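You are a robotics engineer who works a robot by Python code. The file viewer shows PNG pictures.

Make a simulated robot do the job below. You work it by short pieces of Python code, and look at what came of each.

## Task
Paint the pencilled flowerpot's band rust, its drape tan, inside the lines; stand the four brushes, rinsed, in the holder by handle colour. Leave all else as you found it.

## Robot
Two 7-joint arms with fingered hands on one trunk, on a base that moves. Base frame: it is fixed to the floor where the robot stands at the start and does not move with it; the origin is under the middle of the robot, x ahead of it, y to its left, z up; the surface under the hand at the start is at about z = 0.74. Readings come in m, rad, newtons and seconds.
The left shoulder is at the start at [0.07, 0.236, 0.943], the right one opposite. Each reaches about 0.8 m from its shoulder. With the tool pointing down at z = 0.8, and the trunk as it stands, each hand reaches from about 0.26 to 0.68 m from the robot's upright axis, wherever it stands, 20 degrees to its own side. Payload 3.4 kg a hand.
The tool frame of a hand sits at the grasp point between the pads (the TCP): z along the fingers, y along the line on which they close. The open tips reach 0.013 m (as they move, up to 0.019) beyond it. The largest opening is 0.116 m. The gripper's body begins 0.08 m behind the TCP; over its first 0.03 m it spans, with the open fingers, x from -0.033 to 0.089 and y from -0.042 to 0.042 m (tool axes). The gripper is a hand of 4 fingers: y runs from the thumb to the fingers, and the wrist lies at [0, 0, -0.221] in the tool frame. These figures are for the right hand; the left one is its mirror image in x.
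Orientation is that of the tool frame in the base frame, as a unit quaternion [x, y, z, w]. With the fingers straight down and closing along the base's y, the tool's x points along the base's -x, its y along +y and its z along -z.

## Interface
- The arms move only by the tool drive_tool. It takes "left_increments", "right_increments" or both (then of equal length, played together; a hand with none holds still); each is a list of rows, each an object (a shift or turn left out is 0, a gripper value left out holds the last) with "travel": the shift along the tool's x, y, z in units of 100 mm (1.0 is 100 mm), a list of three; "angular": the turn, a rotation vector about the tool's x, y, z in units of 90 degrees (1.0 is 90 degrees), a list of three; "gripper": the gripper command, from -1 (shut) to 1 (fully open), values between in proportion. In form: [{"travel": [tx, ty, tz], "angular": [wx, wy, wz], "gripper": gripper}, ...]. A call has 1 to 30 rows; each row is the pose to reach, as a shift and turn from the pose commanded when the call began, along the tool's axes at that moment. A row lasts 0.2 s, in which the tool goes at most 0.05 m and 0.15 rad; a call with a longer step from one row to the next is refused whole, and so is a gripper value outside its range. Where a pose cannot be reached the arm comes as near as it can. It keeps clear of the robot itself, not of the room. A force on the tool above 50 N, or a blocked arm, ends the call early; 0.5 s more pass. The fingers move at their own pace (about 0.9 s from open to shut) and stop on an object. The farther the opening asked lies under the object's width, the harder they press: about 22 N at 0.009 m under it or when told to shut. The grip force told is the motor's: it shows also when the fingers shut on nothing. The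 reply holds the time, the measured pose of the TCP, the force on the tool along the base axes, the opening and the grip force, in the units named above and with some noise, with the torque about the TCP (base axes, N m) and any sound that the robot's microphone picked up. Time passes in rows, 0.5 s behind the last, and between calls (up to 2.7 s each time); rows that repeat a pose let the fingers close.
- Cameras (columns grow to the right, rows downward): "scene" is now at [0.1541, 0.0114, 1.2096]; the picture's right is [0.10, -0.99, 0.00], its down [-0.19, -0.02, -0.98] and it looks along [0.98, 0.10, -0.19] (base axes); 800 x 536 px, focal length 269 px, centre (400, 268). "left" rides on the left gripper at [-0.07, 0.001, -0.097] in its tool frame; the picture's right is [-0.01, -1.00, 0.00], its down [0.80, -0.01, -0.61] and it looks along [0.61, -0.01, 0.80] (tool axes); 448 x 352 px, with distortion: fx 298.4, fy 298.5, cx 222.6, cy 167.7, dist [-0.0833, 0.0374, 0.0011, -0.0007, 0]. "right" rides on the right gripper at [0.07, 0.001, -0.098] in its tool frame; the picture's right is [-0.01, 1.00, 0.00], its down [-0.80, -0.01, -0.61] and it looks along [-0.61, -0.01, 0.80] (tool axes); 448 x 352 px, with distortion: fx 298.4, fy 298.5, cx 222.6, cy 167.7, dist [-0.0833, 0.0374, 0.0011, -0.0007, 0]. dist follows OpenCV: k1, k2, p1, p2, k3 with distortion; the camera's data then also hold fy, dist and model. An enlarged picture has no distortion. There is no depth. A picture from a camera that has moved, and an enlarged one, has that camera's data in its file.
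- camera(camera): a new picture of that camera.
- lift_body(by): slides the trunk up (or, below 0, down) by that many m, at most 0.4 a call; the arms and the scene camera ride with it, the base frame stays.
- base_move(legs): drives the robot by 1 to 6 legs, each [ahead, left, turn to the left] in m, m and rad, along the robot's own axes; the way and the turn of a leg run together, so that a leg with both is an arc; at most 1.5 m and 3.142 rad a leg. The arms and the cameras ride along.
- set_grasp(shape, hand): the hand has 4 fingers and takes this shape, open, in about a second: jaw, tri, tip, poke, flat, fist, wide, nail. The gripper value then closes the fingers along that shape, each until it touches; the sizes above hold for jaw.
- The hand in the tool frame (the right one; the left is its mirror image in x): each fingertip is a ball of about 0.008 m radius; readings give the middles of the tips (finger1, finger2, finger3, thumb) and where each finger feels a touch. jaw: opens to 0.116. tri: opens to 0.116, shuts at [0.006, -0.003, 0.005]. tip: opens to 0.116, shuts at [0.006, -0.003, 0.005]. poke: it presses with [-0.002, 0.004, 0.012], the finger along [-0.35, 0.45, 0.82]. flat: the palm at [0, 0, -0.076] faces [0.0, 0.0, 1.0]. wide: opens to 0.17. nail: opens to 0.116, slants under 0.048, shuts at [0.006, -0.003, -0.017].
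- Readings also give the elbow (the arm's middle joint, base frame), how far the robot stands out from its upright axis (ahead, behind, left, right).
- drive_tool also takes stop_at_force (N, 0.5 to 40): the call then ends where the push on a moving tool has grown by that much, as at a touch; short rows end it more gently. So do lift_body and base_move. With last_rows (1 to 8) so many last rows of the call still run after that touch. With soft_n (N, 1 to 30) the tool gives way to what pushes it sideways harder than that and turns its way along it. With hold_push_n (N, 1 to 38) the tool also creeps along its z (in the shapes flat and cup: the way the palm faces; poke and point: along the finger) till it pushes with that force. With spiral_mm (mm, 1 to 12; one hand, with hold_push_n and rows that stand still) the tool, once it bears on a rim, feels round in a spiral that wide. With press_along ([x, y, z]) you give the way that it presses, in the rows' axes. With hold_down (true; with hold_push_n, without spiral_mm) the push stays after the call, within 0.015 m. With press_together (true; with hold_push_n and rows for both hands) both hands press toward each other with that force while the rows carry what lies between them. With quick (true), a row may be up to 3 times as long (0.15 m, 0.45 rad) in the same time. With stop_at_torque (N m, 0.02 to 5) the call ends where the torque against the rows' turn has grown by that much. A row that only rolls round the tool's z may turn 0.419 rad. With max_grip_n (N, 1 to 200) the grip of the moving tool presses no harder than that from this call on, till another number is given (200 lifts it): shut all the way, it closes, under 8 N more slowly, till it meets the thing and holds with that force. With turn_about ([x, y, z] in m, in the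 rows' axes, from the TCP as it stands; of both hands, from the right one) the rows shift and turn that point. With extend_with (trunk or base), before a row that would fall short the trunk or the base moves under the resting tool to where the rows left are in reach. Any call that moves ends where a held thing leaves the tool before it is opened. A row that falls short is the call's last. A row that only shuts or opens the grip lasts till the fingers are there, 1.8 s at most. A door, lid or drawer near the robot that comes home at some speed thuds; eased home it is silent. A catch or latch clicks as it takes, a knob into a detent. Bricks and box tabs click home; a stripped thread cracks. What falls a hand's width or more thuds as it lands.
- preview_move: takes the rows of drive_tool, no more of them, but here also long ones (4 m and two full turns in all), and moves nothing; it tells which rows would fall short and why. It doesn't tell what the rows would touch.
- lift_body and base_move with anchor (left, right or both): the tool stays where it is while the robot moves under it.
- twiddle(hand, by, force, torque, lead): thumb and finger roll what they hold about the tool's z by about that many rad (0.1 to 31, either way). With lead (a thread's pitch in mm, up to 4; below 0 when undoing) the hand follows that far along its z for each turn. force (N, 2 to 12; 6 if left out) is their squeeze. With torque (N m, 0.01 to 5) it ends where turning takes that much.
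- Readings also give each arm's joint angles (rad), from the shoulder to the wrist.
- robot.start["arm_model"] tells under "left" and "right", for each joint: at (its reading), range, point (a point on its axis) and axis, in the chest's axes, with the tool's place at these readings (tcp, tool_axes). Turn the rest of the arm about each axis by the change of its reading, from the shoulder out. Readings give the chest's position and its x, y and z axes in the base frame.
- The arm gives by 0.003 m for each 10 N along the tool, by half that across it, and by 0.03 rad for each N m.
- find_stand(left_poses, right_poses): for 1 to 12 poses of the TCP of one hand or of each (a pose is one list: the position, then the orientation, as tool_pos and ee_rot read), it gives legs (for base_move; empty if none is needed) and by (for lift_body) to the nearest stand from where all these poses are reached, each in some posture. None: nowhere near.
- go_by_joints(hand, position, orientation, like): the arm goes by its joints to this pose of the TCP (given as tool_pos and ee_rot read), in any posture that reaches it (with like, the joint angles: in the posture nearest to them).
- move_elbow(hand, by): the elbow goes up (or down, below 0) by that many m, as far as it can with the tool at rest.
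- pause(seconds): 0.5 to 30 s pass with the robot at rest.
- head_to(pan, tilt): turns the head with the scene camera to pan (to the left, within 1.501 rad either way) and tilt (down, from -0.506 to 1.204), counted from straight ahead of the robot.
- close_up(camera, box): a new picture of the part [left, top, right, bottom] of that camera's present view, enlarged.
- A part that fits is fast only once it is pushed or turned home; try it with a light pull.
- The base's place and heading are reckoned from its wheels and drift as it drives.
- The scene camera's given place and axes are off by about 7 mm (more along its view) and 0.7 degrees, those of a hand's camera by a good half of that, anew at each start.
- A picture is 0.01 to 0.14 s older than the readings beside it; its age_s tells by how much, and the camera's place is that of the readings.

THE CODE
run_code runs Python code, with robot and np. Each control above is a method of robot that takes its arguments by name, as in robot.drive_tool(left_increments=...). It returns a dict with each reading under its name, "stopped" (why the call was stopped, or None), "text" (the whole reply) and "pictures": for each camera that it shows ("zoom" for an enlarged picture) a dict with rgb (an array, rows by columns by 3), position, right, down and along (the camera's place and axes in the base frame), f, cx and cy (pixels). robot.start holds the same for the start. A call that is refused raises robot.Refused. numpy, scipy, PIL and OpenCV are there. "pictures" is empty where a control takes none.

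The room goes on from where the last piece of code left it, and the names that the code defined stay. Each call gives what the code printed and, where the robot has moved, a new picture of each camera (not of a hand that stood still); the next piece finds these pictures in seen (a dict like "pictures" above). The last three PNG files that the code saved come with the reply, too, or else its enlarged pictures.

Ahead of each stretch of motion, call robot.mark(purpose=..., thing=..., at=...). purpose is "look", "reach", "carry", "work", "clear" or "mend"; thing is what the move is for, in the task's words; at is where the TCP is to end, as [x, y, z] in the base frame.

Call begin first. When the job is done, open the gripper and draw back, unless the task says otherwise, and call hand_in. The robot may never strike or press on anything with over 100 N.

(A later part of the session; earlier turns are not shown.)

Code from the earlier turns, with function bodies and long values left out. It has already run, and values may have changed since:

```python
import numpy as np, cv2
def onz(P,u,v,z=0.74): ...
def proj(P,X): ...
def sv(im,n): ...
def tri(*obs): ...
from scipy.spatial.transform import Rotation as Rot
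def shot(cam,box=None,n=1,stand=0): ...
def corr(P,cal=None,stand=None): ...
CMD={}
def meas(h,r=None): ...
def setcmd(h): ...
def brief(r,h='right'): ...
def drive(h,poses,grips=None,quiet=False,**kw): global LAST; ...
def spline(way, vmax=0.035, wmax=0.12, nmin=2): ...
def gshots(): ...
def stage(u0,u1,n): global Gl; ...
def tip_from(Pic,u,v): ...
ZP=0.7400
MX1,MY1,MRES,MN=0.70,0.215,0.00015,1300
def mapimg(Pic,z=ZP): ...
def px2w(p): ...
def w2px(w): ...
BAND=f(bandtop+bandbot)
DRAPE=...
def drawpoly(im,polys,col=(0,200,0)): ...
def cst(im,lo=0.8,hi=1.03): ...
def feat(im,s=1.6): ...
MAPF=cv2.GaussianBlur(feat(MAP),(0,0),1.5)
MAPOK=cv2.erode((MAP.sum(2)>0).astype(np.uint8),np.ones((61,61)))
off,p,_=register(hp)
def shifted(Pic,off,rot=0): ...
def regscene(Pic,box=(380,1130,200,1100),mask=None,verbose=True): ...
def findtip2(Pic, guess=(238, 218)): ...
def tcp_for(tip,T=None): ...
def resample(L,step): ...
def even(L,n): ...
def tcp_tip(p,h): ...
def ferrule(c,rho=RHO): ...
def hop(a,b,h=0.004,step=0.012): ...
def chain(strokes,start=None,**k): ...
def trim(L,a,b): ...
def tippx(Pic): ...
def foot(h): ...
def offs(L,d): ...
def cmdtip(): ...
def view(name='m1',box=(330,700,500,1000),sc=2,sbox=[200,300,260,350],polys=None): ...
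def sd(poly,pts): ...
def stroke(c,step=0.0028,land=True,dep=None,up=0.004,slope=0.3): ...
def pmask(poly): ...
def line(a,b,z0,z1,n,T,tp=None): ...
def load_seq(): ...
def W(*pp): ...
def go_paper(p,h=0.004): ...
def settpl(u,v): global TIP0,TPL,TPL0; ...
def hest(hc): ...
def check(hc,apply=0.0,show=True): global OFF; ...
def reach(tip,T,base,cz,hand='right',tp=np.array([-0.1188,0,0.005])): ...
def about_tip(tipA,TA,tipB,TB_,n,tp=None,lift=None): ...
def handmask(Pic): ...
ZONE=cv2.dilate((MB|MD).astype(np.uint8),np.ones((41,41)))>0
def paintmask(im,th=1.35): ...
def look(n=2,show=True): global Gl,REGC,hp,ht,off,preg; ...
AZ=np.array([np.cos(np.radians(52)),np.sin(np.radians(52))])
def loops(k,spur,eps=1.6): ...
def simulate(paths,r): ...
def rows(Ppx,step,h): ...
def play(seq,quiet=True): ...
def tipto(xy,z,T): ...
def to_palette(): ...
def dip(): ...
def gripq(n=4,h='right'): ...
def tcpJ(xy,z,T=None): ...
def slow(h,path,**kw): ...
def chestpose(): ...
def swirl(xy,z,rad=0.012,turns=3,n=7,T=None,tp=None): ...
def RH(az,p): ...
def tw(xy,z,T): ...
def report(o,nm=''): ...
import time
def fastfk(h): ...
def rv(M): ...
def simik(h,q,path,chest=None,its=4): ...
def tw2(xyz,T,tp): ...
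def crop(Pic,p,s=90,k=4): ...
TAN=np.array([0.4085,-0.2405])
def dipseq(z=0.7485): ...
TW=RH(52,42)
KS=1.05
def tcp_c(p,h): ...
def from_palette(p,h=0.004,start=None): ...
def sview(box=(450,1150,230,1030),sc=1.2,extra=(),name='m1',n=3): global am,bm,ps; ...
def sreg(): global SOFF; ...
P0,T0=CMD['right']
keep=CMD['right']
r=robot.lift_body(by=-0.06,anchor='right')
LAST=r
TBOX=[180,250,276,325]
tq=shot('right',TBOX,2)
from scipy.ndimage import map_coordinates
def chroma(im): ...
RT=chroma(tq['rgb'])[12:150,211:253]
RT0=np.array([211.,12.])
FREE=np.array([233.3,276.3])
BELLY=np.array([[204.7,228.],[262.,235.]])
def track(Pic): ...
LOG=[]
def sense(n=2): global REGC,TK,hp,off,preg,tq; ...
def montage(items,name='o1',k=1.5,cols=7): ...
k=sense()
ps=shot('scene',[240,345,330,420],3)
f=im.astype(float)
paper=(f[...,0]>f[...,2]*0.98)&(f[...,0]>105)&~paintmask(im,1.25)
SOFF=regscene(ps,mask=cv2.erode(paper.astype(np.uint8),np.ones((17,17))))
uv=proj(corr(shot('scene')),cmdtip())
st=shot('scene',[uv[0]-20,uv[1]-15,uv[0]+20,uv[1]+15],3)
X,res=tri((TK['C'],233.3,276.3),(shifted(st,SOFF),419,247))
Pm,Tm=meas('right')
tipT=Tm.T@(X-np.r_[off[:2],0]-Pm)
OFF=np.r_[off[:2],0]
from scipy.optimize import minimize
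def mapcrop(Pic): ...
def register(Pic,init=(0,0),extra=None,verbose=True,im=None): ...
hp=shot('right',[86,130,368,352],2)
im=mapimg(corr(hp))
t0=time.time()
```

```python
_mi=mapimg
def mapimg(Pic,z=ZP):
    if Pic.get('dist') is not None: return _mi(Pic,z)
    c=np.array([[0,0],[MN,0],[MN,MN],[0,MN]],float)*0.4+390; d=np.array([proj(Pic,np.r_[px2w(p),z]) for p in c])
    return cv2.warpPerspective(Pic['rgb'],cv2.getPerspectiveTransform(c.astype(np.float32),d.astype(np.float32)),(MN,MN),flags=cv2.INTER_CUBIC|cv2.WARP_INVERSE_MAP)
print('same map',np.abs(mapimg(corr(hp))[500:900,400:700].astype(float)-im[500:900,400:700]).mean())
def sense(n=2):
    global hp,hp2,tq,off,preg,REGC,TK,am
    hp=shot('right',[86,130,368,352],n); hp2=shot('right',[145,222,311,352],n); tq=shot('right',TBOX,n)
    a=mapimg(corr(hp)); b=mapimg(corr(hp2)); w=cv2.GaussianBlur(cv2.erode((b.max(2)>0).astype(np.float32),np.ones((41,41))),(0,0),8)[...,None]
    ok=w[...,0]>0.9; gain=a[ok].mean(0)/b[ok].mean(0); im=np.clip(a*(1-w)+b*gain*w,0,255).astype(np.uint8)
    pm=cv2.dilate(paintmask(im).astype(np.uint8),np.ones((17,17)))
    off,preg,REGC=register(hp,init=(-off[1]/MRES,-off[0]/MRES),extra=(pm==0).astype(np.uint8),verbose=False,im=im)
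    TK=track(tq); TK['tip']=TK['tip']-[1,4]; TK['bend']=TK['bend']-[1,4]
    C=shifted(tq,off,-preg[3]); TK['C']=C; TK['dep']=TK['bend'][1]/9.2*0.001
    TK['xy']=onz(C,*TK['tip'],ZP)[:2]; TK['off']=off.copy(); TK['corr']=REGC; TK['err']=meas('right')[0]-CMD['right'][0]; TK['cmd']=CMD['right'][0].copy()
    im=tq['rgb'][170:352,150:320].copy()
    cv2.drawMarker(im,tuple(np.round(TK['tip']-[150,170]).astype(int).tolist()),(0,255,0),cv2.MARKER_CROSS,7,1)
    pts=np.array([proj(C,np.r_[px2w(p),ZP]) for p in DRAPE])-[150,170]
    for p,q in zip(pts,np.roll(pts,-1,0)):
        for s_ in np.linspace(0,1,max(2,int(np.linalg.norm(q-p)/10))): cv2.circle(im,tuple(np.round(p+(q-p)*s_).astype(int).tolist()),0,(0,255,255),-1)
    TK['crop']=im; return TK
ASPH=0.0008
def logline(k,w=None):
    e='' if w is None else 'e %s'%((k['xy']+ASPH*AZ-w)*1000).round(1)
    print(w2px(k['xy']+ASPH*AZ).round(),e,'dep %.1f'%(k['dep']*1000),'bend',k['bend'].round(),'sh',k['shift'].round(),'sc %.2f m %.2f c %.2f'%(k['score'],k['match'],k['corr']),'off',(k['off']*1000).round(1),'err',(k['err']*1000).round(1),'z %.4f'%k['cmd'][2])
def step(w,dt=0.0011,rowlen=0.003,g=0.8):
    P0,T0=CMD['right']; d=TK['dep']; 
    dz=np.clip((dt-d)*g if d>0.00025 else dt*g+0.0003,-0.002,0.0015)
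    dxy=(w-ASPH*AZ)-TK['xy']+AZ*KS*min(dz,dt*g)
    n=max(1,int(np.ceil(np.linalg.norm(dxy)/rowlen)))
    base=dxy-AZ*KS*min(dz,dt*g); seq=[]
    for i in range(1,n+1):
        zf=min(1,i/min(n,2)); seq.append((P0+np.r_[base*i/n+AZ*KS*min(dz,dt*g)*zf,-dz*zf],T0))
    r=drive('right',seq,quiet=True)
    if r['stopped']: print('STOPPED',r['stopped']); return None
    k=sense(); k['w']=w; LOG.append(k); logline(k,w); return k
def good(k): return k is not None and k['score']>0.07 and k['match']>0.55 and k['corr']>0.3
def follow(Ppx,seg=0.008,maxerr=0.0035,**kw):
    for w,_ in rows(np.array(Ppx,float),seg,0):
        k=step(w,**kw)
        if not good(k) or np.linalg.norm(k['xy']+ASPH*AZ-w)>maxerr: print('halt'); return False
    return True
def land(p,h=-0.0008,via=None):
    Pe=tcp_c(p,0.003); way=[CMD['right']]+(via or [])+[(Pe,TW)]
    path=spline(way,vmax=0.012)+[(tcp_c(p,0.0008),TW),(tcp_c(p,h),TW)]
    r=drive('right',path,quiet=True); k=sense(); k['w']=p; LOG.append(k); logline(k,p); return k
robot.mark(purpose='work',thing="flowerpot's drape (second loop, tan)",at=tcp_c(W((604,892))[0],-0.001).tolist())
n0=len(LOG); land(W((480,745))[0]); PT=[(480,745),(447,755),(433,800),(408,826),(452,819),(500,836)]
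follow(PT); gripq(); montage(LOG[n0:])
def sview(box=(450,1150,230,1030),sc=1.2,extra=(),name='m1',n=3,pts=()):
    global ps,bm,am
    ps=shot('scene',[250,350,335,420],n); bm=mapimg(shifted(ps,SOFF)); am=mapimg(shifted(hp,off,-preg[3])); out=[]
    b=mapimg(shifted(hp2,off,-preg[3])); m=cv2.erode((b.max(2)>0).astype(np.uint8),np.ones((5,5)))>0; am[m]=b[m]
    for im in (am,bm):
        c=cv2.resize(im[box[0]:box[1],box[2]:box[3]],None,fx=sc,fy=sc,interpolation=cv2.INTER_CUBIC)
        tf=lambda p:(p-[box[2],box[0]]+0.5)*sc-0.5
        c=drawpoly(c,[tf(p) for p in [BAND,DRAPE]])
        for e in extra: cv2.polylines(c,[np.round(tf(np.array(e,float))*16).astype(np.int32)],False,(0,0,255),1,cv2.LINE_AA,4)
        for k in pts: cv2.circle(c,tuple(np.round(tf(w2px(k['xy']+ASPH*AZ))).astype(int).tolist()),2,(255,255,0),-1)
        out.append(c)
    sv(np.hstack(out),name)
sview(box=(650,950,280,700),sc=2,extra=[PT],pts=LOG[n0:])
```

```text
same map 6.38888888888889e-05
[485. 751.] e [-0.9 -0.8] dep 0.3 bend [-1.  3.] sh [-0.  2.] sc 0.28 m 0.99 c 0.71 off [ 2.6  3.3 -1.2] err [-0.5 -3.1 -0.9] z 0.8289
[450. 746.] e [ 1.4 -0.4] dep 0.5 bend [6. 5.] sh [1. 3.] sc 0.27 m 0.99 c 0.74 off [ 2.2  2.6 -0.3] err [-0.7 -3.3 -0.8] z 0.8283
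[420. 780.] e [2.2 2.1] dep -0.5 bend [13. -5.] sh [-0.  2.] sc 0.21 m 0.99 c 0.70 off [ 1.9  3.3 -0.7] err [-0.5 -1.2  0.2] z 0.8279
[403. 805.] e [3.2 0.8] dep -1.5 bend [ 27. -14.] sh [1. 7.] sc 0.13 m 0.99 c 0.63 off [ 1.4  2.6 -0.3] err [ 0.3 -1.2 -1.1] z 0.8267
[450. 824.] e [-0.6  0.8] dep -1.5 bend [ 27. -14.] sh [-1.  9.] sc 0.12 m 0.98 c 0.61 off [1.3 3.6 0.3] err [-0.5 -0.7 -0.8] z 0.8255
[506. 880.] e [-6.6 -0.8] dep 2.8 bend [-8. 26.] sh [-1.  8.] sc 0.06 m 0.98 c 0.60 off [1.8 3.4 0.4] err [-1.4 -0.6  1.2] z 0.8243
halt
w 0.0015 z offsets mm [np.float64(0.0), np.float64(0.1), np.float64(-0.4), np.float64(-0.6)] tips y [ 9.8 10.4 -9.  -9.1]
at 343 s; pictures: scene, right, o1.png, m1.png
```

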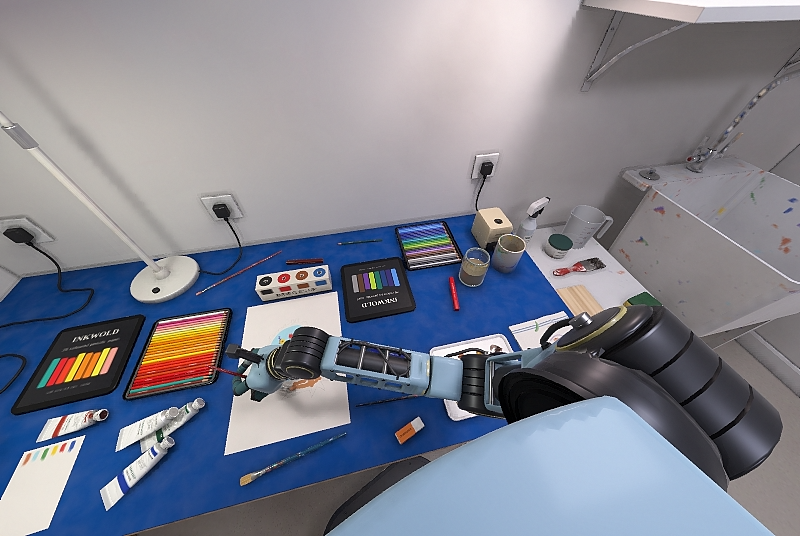

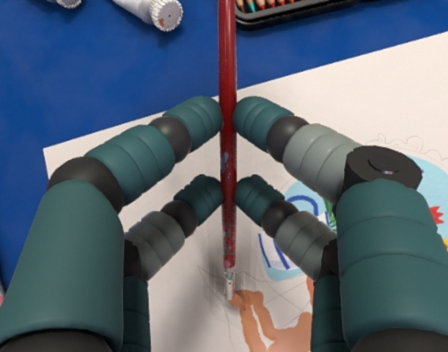

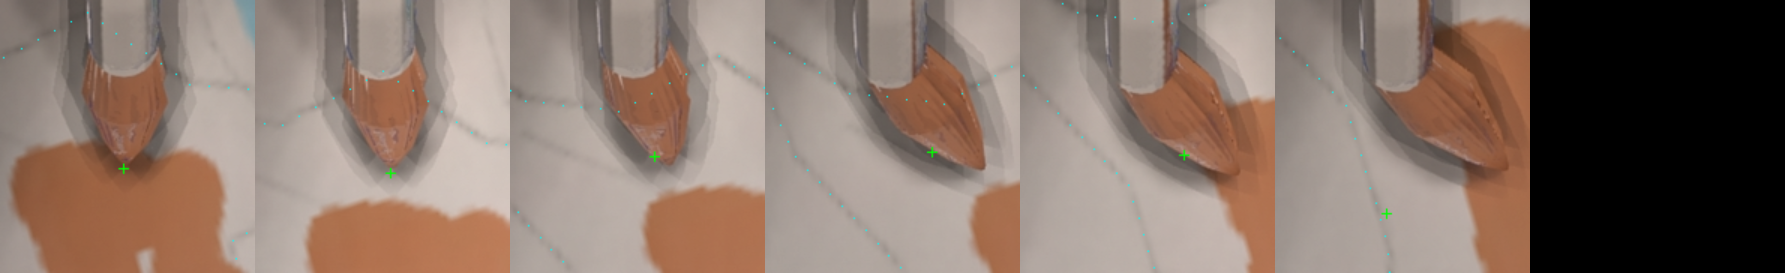

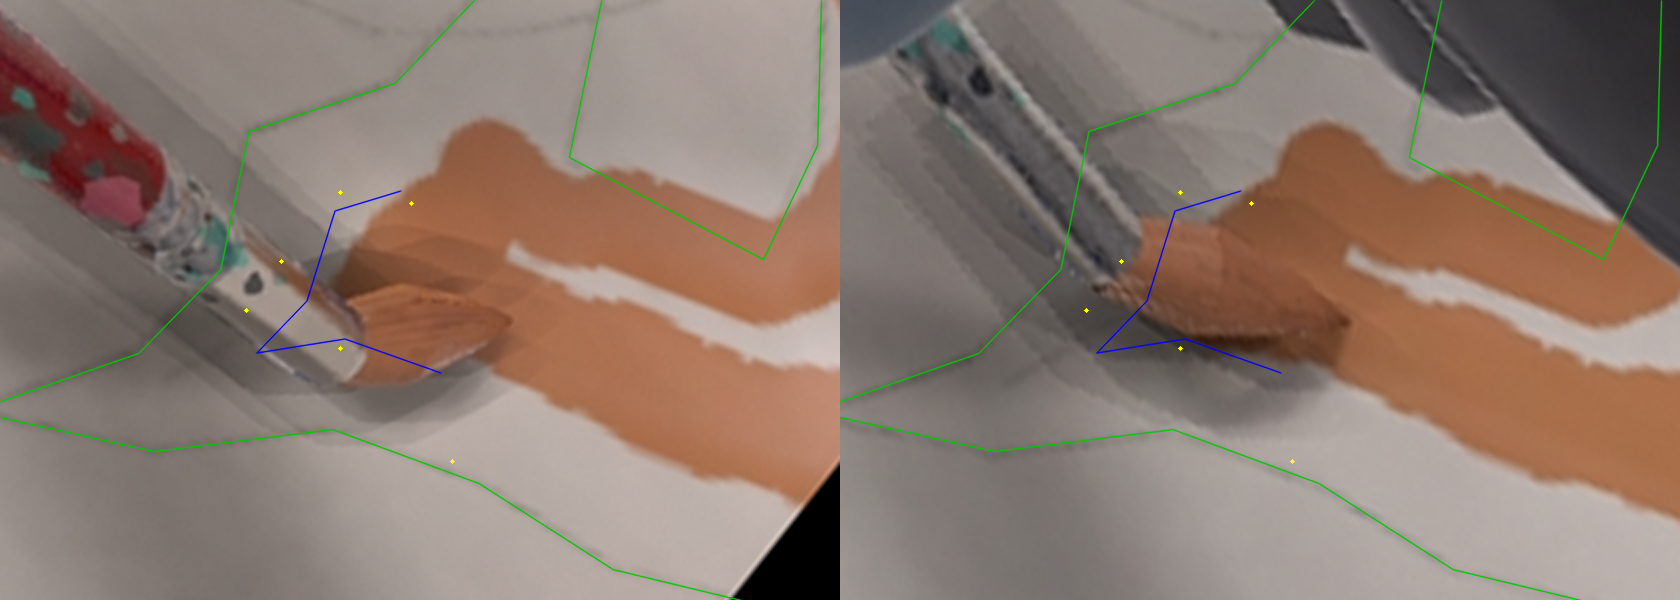

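```python
def RHR(az,p,roll): return RH(az,p)@Rot.from_rotvec([0,0,np.radians(roll)]).as_matrix()
TWold=TW; TW=RHR(52,18,45); TP=TW
tipT=np.array([-0.1175,0.0028,0.001]); OFF2=np.array([0.0012,0.003,0])
P0,T0=CMD['right']; t0=P0+T0@tipT; print(t0)
up=[(P0+[0,0,z],T0) for z in (0.002,0.006)]
way=[up[-1],tw(t0[:2]+[-0.008,-0.012],0.762,T0),tw([0.53,0.04],0.772,RHR(52,35,12)),tw([0.468,-0.11],0.778,RHR(52,24,34)),tw(TAN+[0.012,0.025],0.768,RHR(52,18,44)),tw(TAN,0.759,TP)]
path=up+spline(way,vmax=0.018,wmax=0.045); o=simik('right',LAST['right_joint angles'],path); report(o)
print('wrist',(path[-1][0]-0.2214*TP[:,2]).round(3))
robot.mark(purpose='carry',thing='red brush to the tan paint',at=path[-1][0].tolist())
r=slow('right',path); gripq(); G1=gshots(); sv(np.hstack([g['rgb'] for g in G1]),'o1')
uv=proj(corr(shot('scene')),np.r_[TAN,0.755]); sj=shot('scene',[uv[0]-20,uv[1]-15,uv[0]+20,uv[1]+15],3); sv(sj['rgb'],'s2')
ps=shot('scene',[250,345,340,415],4); SOFF=regscene(ps,mask=cv2.erode((~paintmask(mapimg(corr(ps)),1.25)).astype(np.uint8),np.ones((17,17)))); bm=mapimg(shifted(ps,SOFF)); sv(cv2.resize(drawpoly(bm,[BAND,DRAPE])[380:1150,230:1030],None,fx=1.4,fy=1.4),'m1')
```

```text
[0.57213866 0.13873002 0.73633926]
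 33 max step [0.09 0.07 0.1  0.06 0.19 0.07 0.15] end [-0.75  0.74  0.44  1.59  2.32 -1.16  0.47] [ 0.11 -0.32  1.04] err 0.0000
wrist [ 0.358 -0.438  0.909]
t 350.8 stop None pos [ 0.4854 -0.2727  0.8378] F [-0.2, -0.2, -0.6] M [-0.02, 0.0, 0.0] w 0.0016 gf 4.5 q [-0.766, 0.742, 0.449, 1.592, 2.335, -1.164, 0.461] elb [0.1066, -0.3255, 1.0435]
   err mm [-2.  -0.7 -2.4] mrad [2.7 1.6 3.7]
w 0.0016 z offsets mm [np.float64(-0.6), np.float64(-0.1), np.float64(-0.8), np.float64(-0.9)] tips y [ 9.8 10.4 -9.  -9.1]
scene reg corr 0.94 [-0.07  1.74  0.  ]
at 351 s; pictures: scene, right, o1.png, s2.png, m1.png
```

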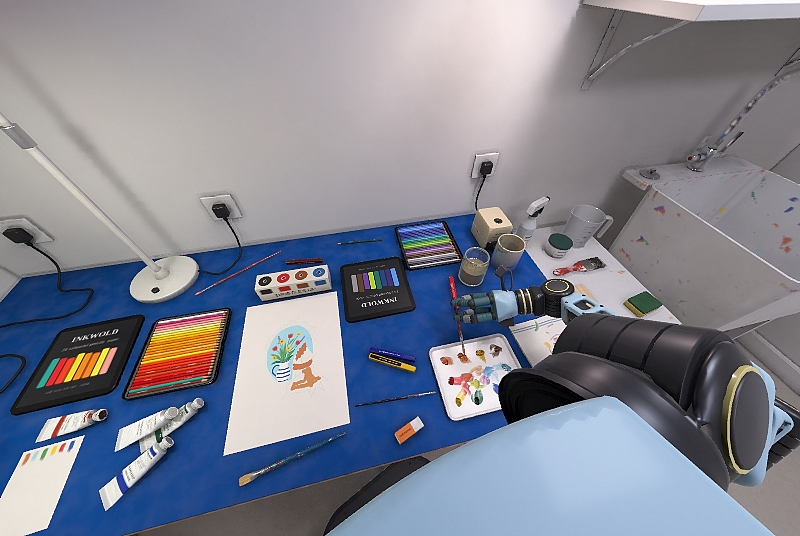

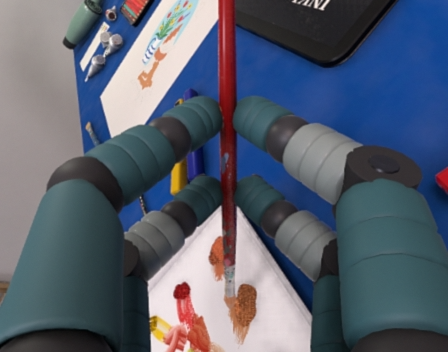

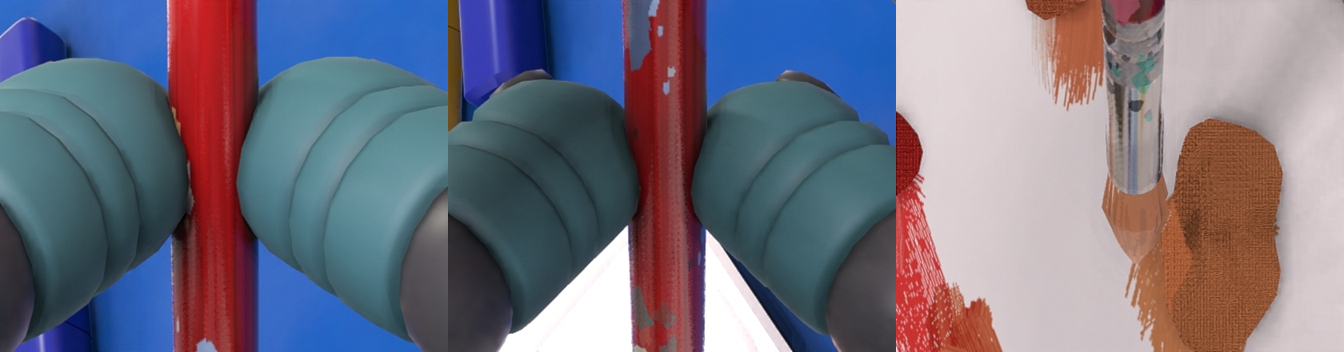

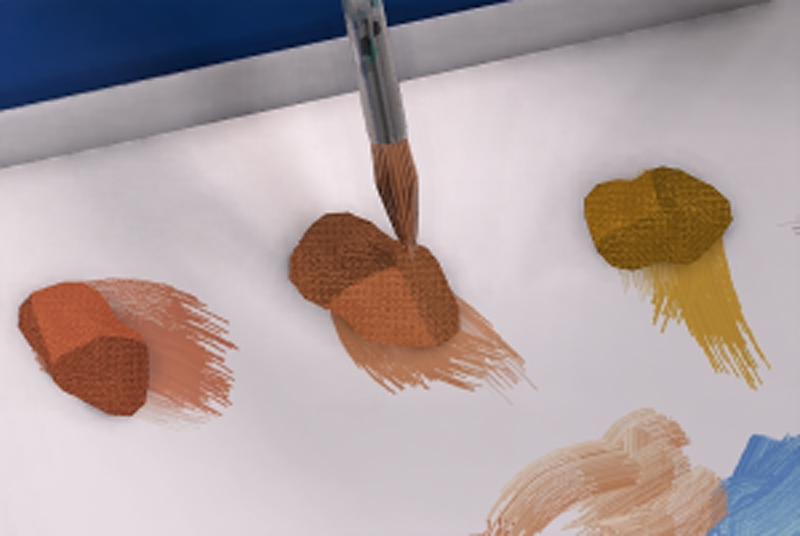

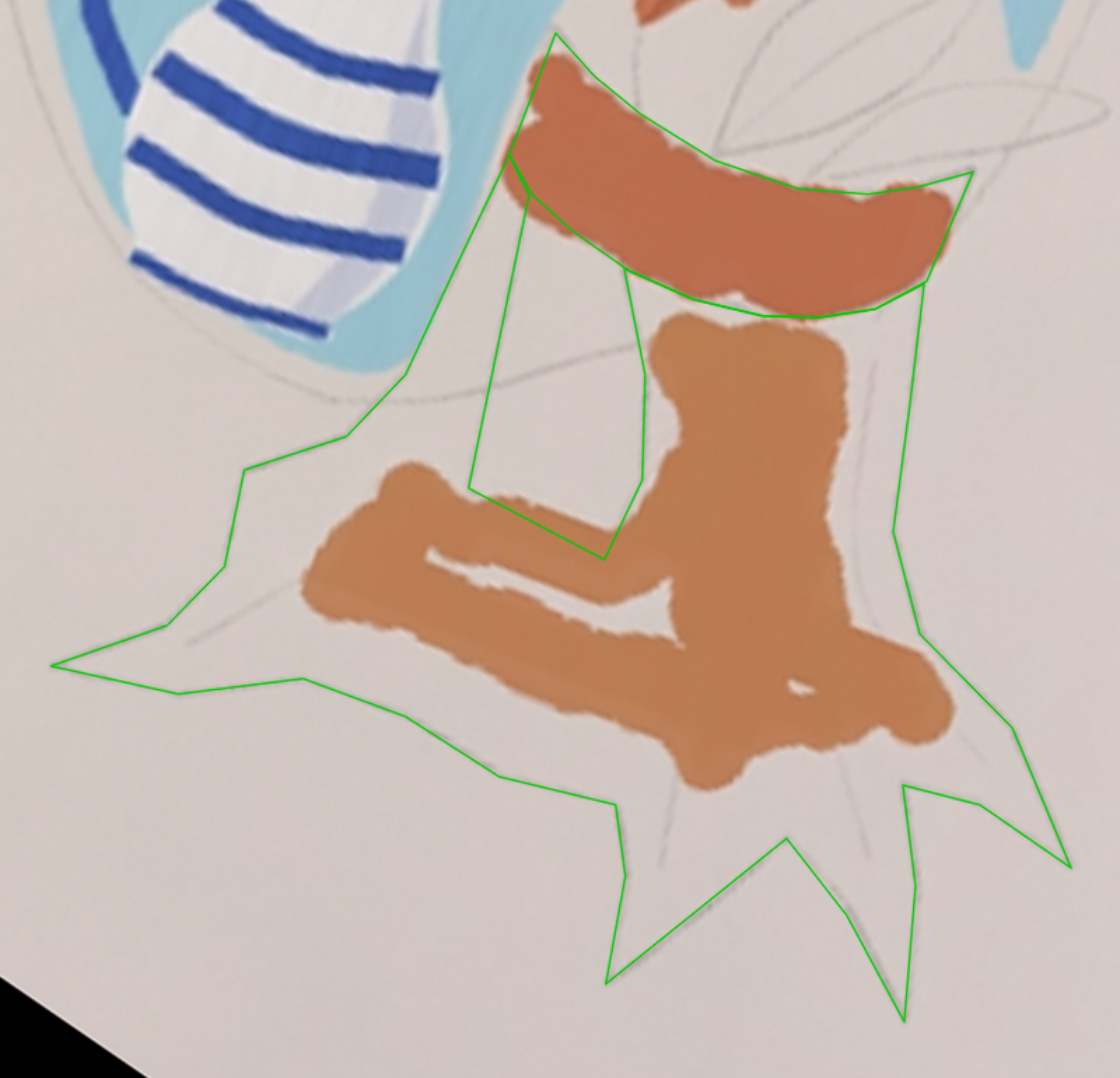

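```python
P,T=meas('right'); X,e=tri((corr(sj),412,257),(corr(G1[2]),243,266)); print('tip',X,e,T.T@(X-P),CMD['right'][0]+TP@tipT)
dim=tri((corr(sj),388,255),(corr(G1[2]),1192-896,225)); print('dimple',dim)
DIPOFF=np.clip(dim[0]-X,-0.012,0.012); print(DIPOFF)
Pc,Tc=CMD['right']; PD=Pc+np.r_[DIPOFF[:2],DIPOFF[2]-0.002]; print(PD+TP@tipT)
def dipseq(PD): return [(PD+np.r_[AZ*a,z],TP) for a,z in ((-0.002,0.003),(-0.003,0.0005),(-0.002,0),(0.001,0),(0.003,0),(0.001,0),(-0.002,0),(0,0),(0.002,0.0005))]
robot.mark(purpose='work',thing='load the red brush with tan paint',at=PD.tolist())
r=drive('right',dipseq(PD)); gripq(); G1=gshots(); sv(np.hstack([g['rgb'] for g in G1]),'o1'); sj=shot('scene',[uv[0]-20,uv[1]-15,uv[0]+20,uv[1]+15],3); sv(sj['rgb'],'s2')
```

```text
tip [ 0.4059 -0.2432  0.757 ] [0.0017, 0.0017] [-0.11708742  0.00300832  0.00079183] [ 0.4079 -0.242   0.759 ]
dimple (array([ 0.4104, -0.2431,  0.75  ]), [0.001, 0.001])
[ 4.5e-03  1.0e-04 -7.0e-03]
[ 0.4124 -0.2419  0.75  ]
t 353.0 stop None pos [ 0.4933 -0.2715  0.8307] F [-0.6, 0.2, -0.1] M [-0.02, -0.01, -0.03] w 0.0016 gf 4.5 q [-0.731, 0.759, 0.408, 1.566, 2.342, -1.148, 0.45] elb [0.116, -0.3258, 1.0416]
   err mm [ 0.2 -1.2 -1. ] mrad [2.7 1.6 3.7]
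w 0.0016 z offsets mm [np.float64(-0.8), np.float64(0.2), np.float64(-1.4), np.float64(-0.6)] tips y [ 9.8 10.4 -9.  -9.1]
at 353 s; pictures: scene, right, o1.png, s2.png
```

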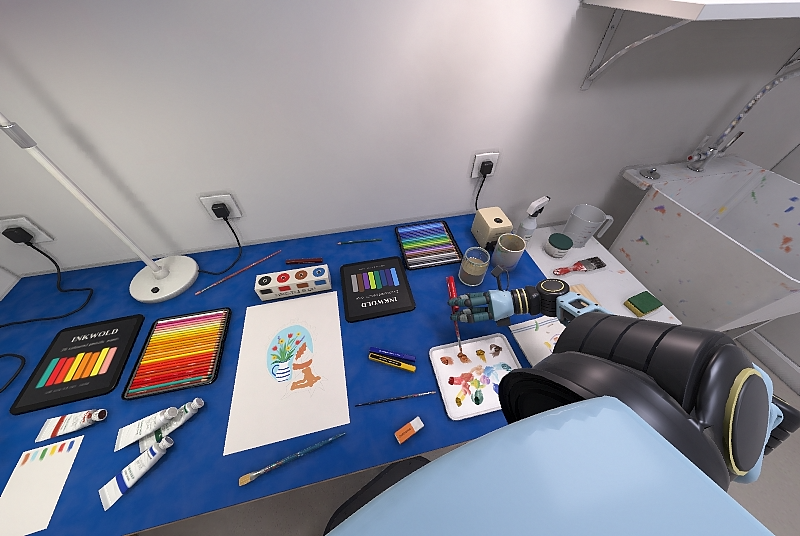

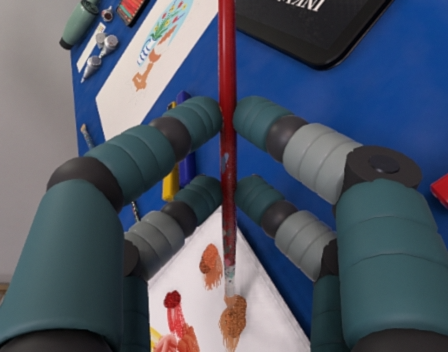

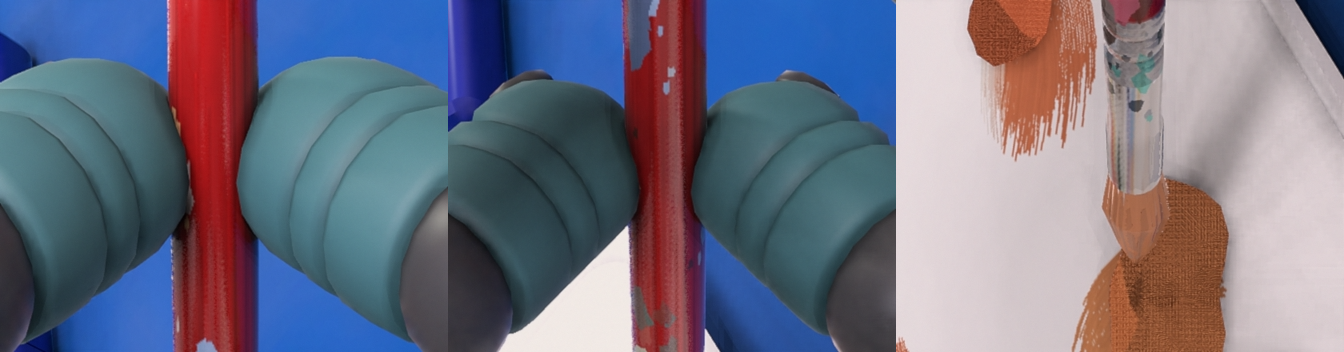

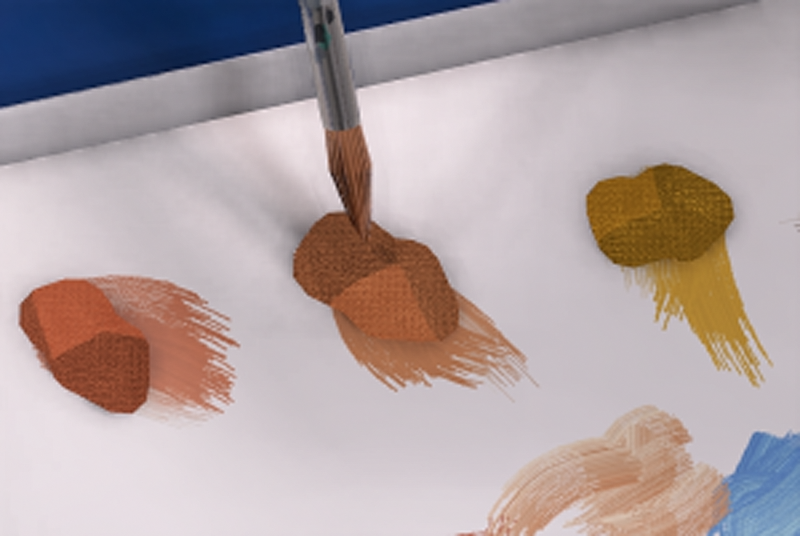

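```python
tdir=-TW[:,1]*np.cos(np.radians(5))+TW[:,2]*np.sin(np.radians(5)); KS=np.linalg.norm(tdir[:2])/tdir[2]; SD=tdir[:2]/np.linalg.norm(tdir[:2]); HX=TW[:2,0]/np.linalg.norm(TW[:2,0]); print(KS,SD,HX)
def tcp_c(p,h): return tcp_tip(np.asarray(p)[:2]-ASPH*HX-SD*KS*max(0,-h),h)
MAPF0=MAPF.copy()
def setref(bm_):
    global MAPF,REFP
    w=cv2.GaussianBlur(ZONE.astype(np.float32),(0,0),4); MAPF=(MAPF0*(1-w)+feat(bm_)*w).astype(np.float32); REFP=paintmask(bm_)
setref(bm); BM1=bm.copy()
OFF=np.array([0.001,0.003,-0.001])
PD=PD+np.r_[-0.002*HX,-0.001]
def from_palette(p,h=0.005,start=None):
    s=start or CMD['right']; Pe=tcp_c(p,h)
    return spline([s,(PD+[0.004,0.012,0.017],TP),(PD+[0.06,0.13,0.028],TP),(Pe+[-0.018,-0.035,0.016],TW),(Pe,TW)],vmax=0.022,wmax=0.05)
pre=[(PD+np.r_[AZ*a,z],TP) for a,z in ((0,0),(-0.002,0),(0.0,0),(0.002,0.0005))]
path=pre+from_palette(W((843,655))[0],0.006,pre[-1]); report(simik('right',LAST['right_joint angles'],path))
robot.mark(purpose='carry',thing='loaded red brush to the drape',at=path[-1][0].tolist())
r=slow('right',path); gripq()
def track(Pic):
    c=chroma(Pic['rgb']); pad=cv2.copyMakeBorder(c,30,0,0,0,cv2.BORDER_REPLICATE)
    r=cv2.matchTemplate(pad[:230,170:295],RT,cv2.TM_CCOEFF_NORMED); _,mx,_,(x,y)=cv2.minMaxLoc(r)
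    def sub(a,b,c_): return 0.5*(a-c_)/(a-2*b+c_)
    fx=sub(*r[y,x-1:x+2]) if 0<x<r.shape[1]-1 else 0; fy=sub(*r[y-1:y+2,x]) if 0<y<r.shape[0]-1 else 0
    sh=(np.array([x+170+fx,y-30+fy])-RT0); hinge=np.array([233.3,206.])+1.18*sh
    R=cv2.GaussianBlur(np.log(Pic['rgb'][...,0].astype(np.float32)+5),(0,0),0.7)
    ph,du,dv=[a.ravel() for a in np.meshgrid(np.radians(np.arange(-36,8,0.5)),np.arange(-2,2.1,1),np.arange(-3,3.1,1))]
    def px(s,l): 
        lat=s*np.sin(ph)+l*np.cos(ph); ax=s*np.cos(ph)-l*np.sin(ph); return hinge+np.c_[7.07*lat+du,3.7*ax+0.6*lat+dv]
    sc=np.zeros(len(ph)); t=np.linspace(0.1,0.92,18)
    for l,sg_ in ((-4.05,1),(4.05,-1)):
        a=px(7,l); b_=px(20,0); e=b_-a; n=sg_*np.c_[e[:,1],-e[:,0]]/np.linalg.norm(e,axis=1)[:,None]; p=a[:,None]+e[:,None]*t[None,:,None]
        g=map_coordinates(R,(p+2*n[:,None]).reshape(-1,2).T[::-1],order=1)-map_coordinates(R,(p-2*n[:,None]).reshape(-1,2).T[::-1],order=1)
        sc+=np.clip(g.reshape(len(ph),-1),-0.12,0.2).mean(1)
    j=np.argmax(sc-0.002*(du**2+dv**2*0.5)); return dict(tip=px(19,0)[j],phi=-ph[j],bend=np.array([du[j],dv[j]]),score=sc[j],match=mx,shift=sh)
PHI0=0.0
def sense(n=2):
    global hp,hp2,tq,off,preg,REGC,TK
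    hp=shot('right',[86,130,368,352],n); hp2=shot('right',[145,222,311,352],n); tq=shot('right',TBOX,n)
    a=mapimg(corr(hp)); b=mapimg(corr(hp2)); w=cv2.GaussianBlur(cv2.erode((b.max(2)>0).astype(np.float32),np.ones((41,41))),(0,0),8)[...,None]
    ok=w[...,0]>0.9; gain=a[ok].mean(0)/b[ok].mean(0); im=np.clip(a*(1-w)+b*gain*w,0,255).astype(np.uint8)
    sh=np.float32([[1,0,off[1]/MRES],[0,1,off[0]/MRES]]); ref=cv2.warpAffine(REFP.astype(np.uint8),sh,(MN,MN))>0
    df=cv2.morphologyEx((paintmask(im)^ref).astype(np.uint8),cv2.MORPH_OPEN,np.ones((11,11))); pm=cv2.dilate(df,np.ones((25,25)))
    off,preg,REGC=register(hp,init=(-off[1]/MRES,-off[0]/MRES),extra=(pm==0).astype(np.uint8),verbose=False,im=im)
    TK=track(tq); C=shifted(tq,off,-preg[3]); TK['C']=C; TK['dep']=(TK['phi']-PHI0)*0.019*tdir[2]
    TK['xy']=onz(C,*TK['tip'],ZP)[:2]; TK['c']=TK['xy']+ASPH*HX; TK['off']=off.copy(); TK['corr']=REGC; TK['err']=meas('right')[0]-CMD['right'][0]; TK['cmd']=CMD['right'][0].copy()
    im=tq['rgb'][170:352,130:300].copy(); o=np.array([130,170])
    cv2.drawMarker(im,tuple(np.round(TK['tip']-o).astype(int).tolist()),(0,255,0),cv2.MARKER_CROSS,7,1)
    pts=np.array([proj(C,np.r_[px2w(p),ZP]) for p in DRAPE])-o
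    for p,q in zip(pts,np.roll(pts,-1,0)):
        for s_ in np.linspace(0,1,max(2,int(np.linalg.norm(q-p)/10))): cv2.circle(im,tuple(np.round(p+(q-p)*s_).astype(int).tolist()),0,(0,255,255),-1)
    TK['crop']=im; return TK
def logline(k,w=None):
    e='' if w is None else 'e %s'%((k['c']-w)*1000).round(1)
    print(w2px(k['c']).round(),e,'dep %.1f'%(k['dep']*1000),k['bend'],'sh',k['shift'].round(),'sc %.2f m %.2f c %.2f'%(k['score'],k['match'],k['corr']),'off',(k['off']*1000).round(1),'err',(k['err']*1000).round(1),'z %.4f'%k['cmd'][2])
k=sense(); logline(k); montage([k],k=3,cols=1)
uv=proj(corr(shot('scene')),cmdtip()); st=shot('scene',[uv[0]-20,uv[1]-15,uv[0]+20,uv[1]+15],3); sv(st['rgb'],'s1'); sview()
```

```text
1.1910610787951283 [-0.48316918  0.87552701] [ 0.93465226 -0.35556314]
 24 max step [0.1  0.05 0.1  0.06 0.07 0.07 0.06] end [ 0.2   0.53 -0.66  1.58  1.6  -0.37  1.22] [ 0.29 -0.26  0.96] err 0.0000
t 358.8 stop None pos [0.6781 0.0535 0.8273] F [0.0, 0.3, -0.2] M [0.02, -0.01, -0.04] w 0.0015 gf 4.3 q [0.182, 0.543, -0.656, 1.59, 1.63, -0.372, 1.194] elb [0.2888, -0.2602, 0.9679]
   err mm [-1.4 -2.4 -0.9] mrad [2.7 1.6 3.7]
w 0.0015 z offsets mm [np.float64(-0.1), np.float64(-0.4), np.float64(-1.9), np.float64(-0.2)] tips y [ 9.8 10.4 -9.  -9.1]
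[823. 686.]  dep 0.1 [0. 2.] sh [2. 1.] sc 0.12 m 0.91 c 0.78 off [ 0.8  3.7 -0.4] err [-1.4 -2.4 -0.9] z 0.8282
at 359 s; pictures: scene, right, o1.png, s1.png, m1.png
```

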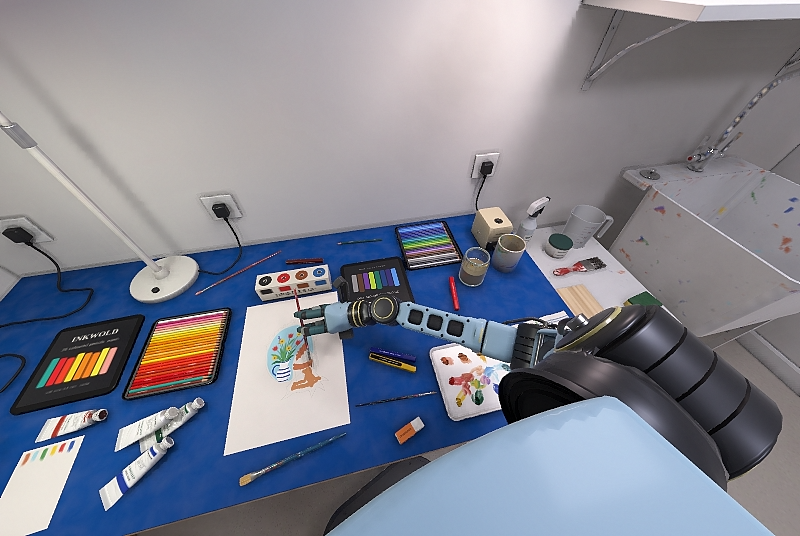

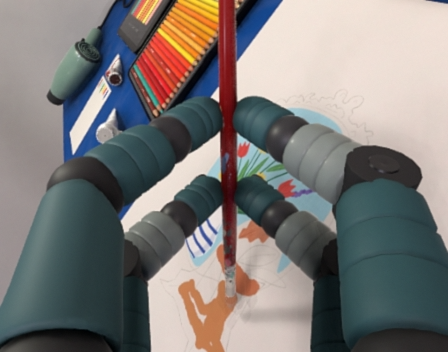

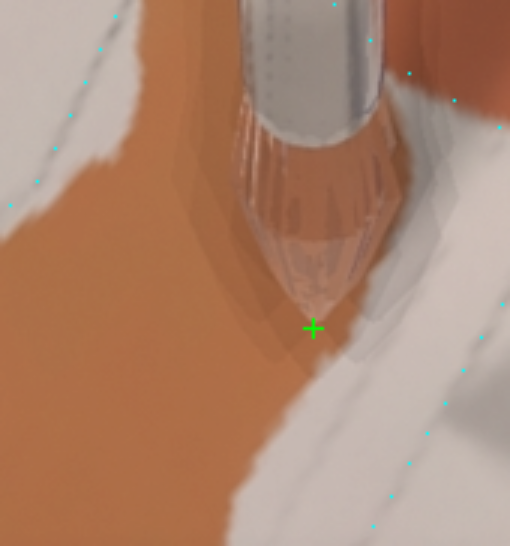

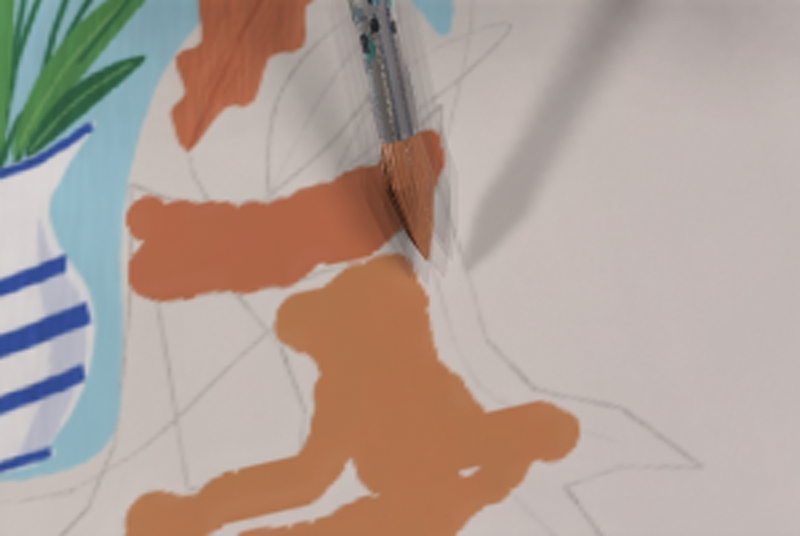

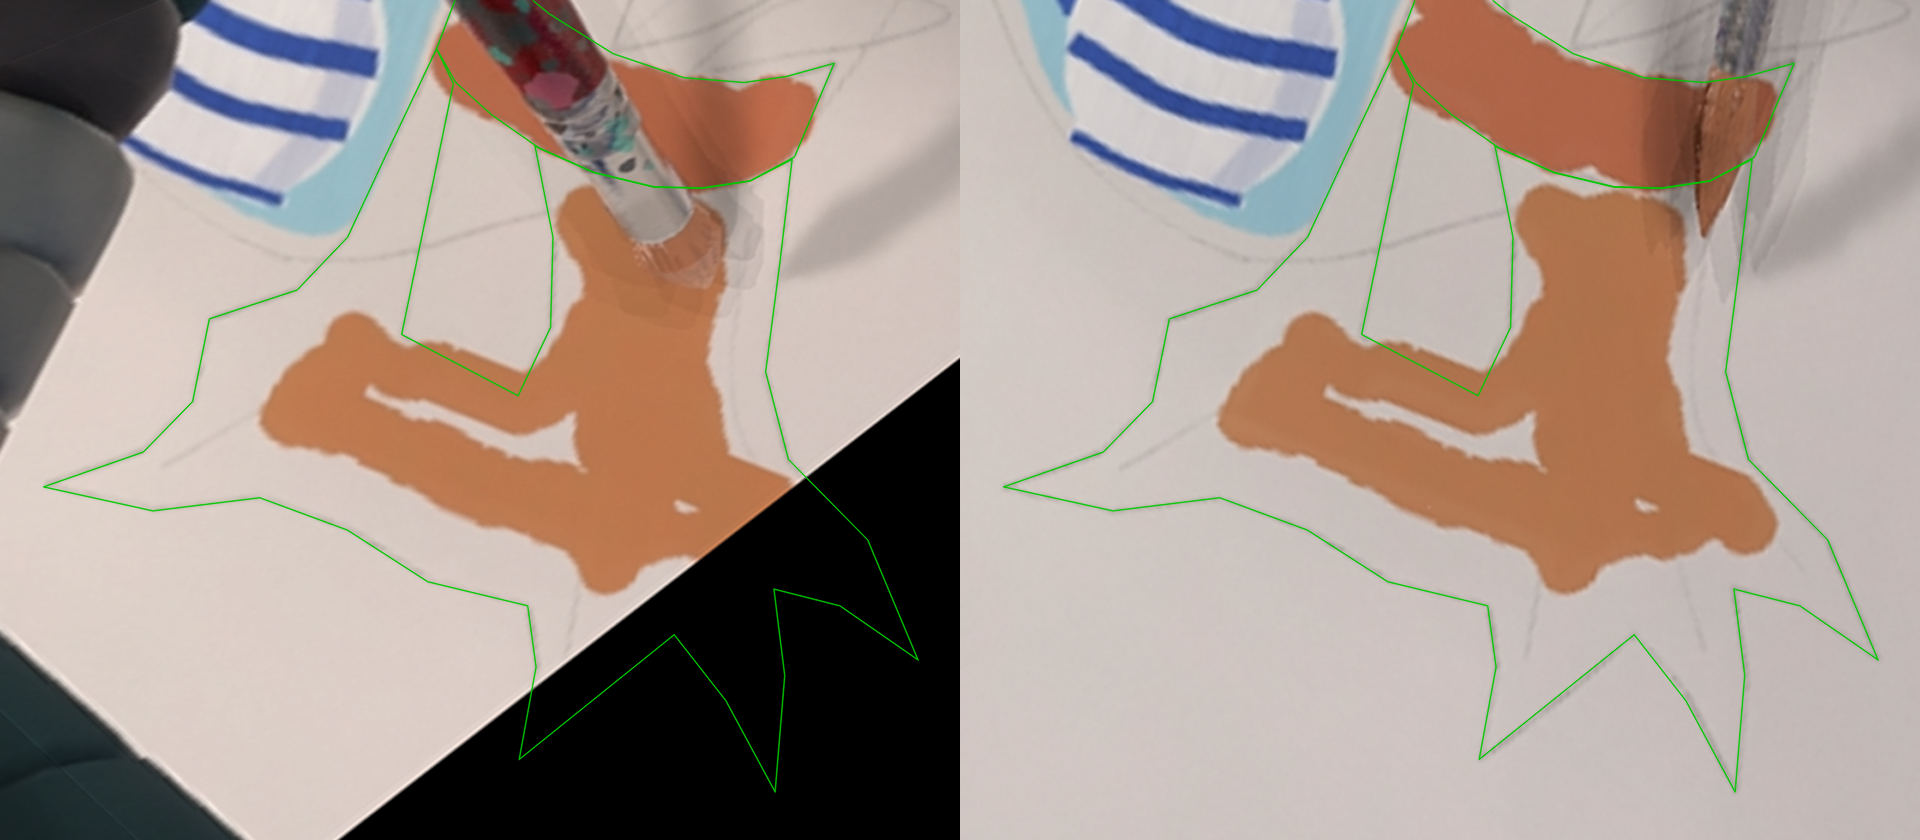

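```python
def sreg(box=[250,345,340,415]):
    global SOFF
    p_=shot('scene',box,2); im=mapimg(shifted(p_,SOFF)); df=cv2.morphologyEx((paintmask(im)^REFP).astype(np.uint8),cv2.MORPH_OPEN,np.ones((9,9)))
    SOFF=regscene(p_,mask=(cv2.dilate(df,np.ones((25,25)))==0).astype(np.uint8))
sreg()
X,res=tri((TK['C'],234.3,277),(shifted(st,SOFF),429,260)); print(X,res,cmdtip()); OFF=OFF+(X-cmdtip()); print(OFF)
_track=track
def track(Pic):
    k=_track(Pic); k['tip']=k['tip']-[0,2]; return k
def step(w,dt=0.0014,rowlen=0.003,g=0.8):
    P0,T0=CMD['right']; d=TK['dep']
    dz=np.clip((dt-d)*g if d>0.0003 else dt*g+0.0003,-0.002,0.0015); dd=min(dz,dt*g)
    base=w-TK['c']; n=max(1,int(np.ceil(np.linalg.norm(base)/rowlen))); seq=[]
    for i in range(1,n+1):
        zf=min(1,i/min(n,2)); seq.append((P0+np.r_[base*i/n-SD*KS*dd*zf,-dz*zf],T0))
    r=drive('right',seq,quiet=True)
    if r['stopped']: print('STOPPED',r['stopped']); return None
    k=sense(); k['w']=w; LOG.append(k); logline(k,w); return k
def good(k): return k is not None and k['score']>0.05 and k['match']>0.55 and k['corr']>0.3 and k['dep']<0.0042
def follow(Ppx,seg=0.012,maxerr=0.003,**kw):
    for w,_ in rows(np.array(Ppx,float),seg,0):
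        k=step(w,**kw)
        if not good(k) or np.linalg.norm(k['c']-w)>maxerr: print('halt'); return False
    return True
def sview(box=(450,1150,230,1030),sc=1.5,extra=(),name='m1',n=3,pts=()):
    global ps,bm
    ps=shot('scene',[262,348,340,412],n); bm=mapimg(shifted(ps,SOFF))
    c=cv2.resize(bm[box[0]:box[1],box[2]:box[3]],None,fx=sc,fy=sc,interpolation=cv2.INTER_CUBIC); tf=lambda p:(p-[box[2],box[0]]+0.5)*sc-0.5
    c=drawpoly(c,[tf(p) for p in [BAND,DRAPE]])
    for e in extra: cv2.polylines(c,[np.round(tf(np.array(e,float))*16).astype(np.int32)],False,(0,0,255),1,cv2.LINE_AA,4)
    for k in pts: cv2.circle(c,tuple(np.round(tf(w2px(k['c']))).astype(int).tolist()),2,(255,255,0),-1)
    sv(c,name)
robot.mark(purpose='work',thing="flowerpot's drape (second loop, tan)",at=tcp_c(W((848,850))[0],-0.001).tolist())
n0=len(LOG); k=land(W((838,655))[0],h=-0.001); PT=[(838,655),(825,765),(840,835)]
if good(k) and np.linalg.norm(k['c']-k['w'])<0.003: follow(PT)
gripq(); montage(LOG[n0:]); sview(box=(550,1000,600,1030),sc=2,extra=[PT],pts=LOG[n0:])
```

```text
scene reg corr 0.96 [-0.05  1.68  0.  ]
[0.5994 0.0871 0.7464] [0.0001, 0.0001] [0.60100228 0.08883445 0.746     ]
[-0.00060228  0.00126555 -0.0006    ]
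[830. 647.] e [1.2 1.2] dep 1.3 [ 0. -1.] sh [1. 2.] sc 0.15 m 0.91 c 0.74 off [ 2.1  3.5 -0.3] err [ 0.5 -1.3 -1.6] z 0.8208
[834. 730.] e [-2.2 -0.5] dep 1.8 [-1.  3.] sh [1. 1.] sc 0.16 m 0.91 c 0.74 off [0.8 2.8 0.5] err [-2.1 -1.3 -0.6] z 0.8207
[830. 768.] e [ 1.1 -0.5] dep 1.0 [-1.  3.] sh [1. 1.] sc 0.19 m 0.91 c 0.74 off [ 1.9  2.7 -0.3] err [ 0.3 -2.7 -1.2] z 0.8210
[835. 841.] e [-0.9  0.8] dep 1.9 [-1.  3.] sh [1. 1.] sc 0.14 m 0.92 c 0.73 off [1.7 3.4 0.3] err [-0.9 -2.4 -1.9] z 0.8207
w 0.0015 z offsets mm [np.float64(-0.8), np.float64(0.7), np.float64(-0.9), np.float64(-0.4)] tips y [ 9.8 10.4 -9.  -9.1]
at 364 s; pictures: scene, right, o1.png, m1.png
```

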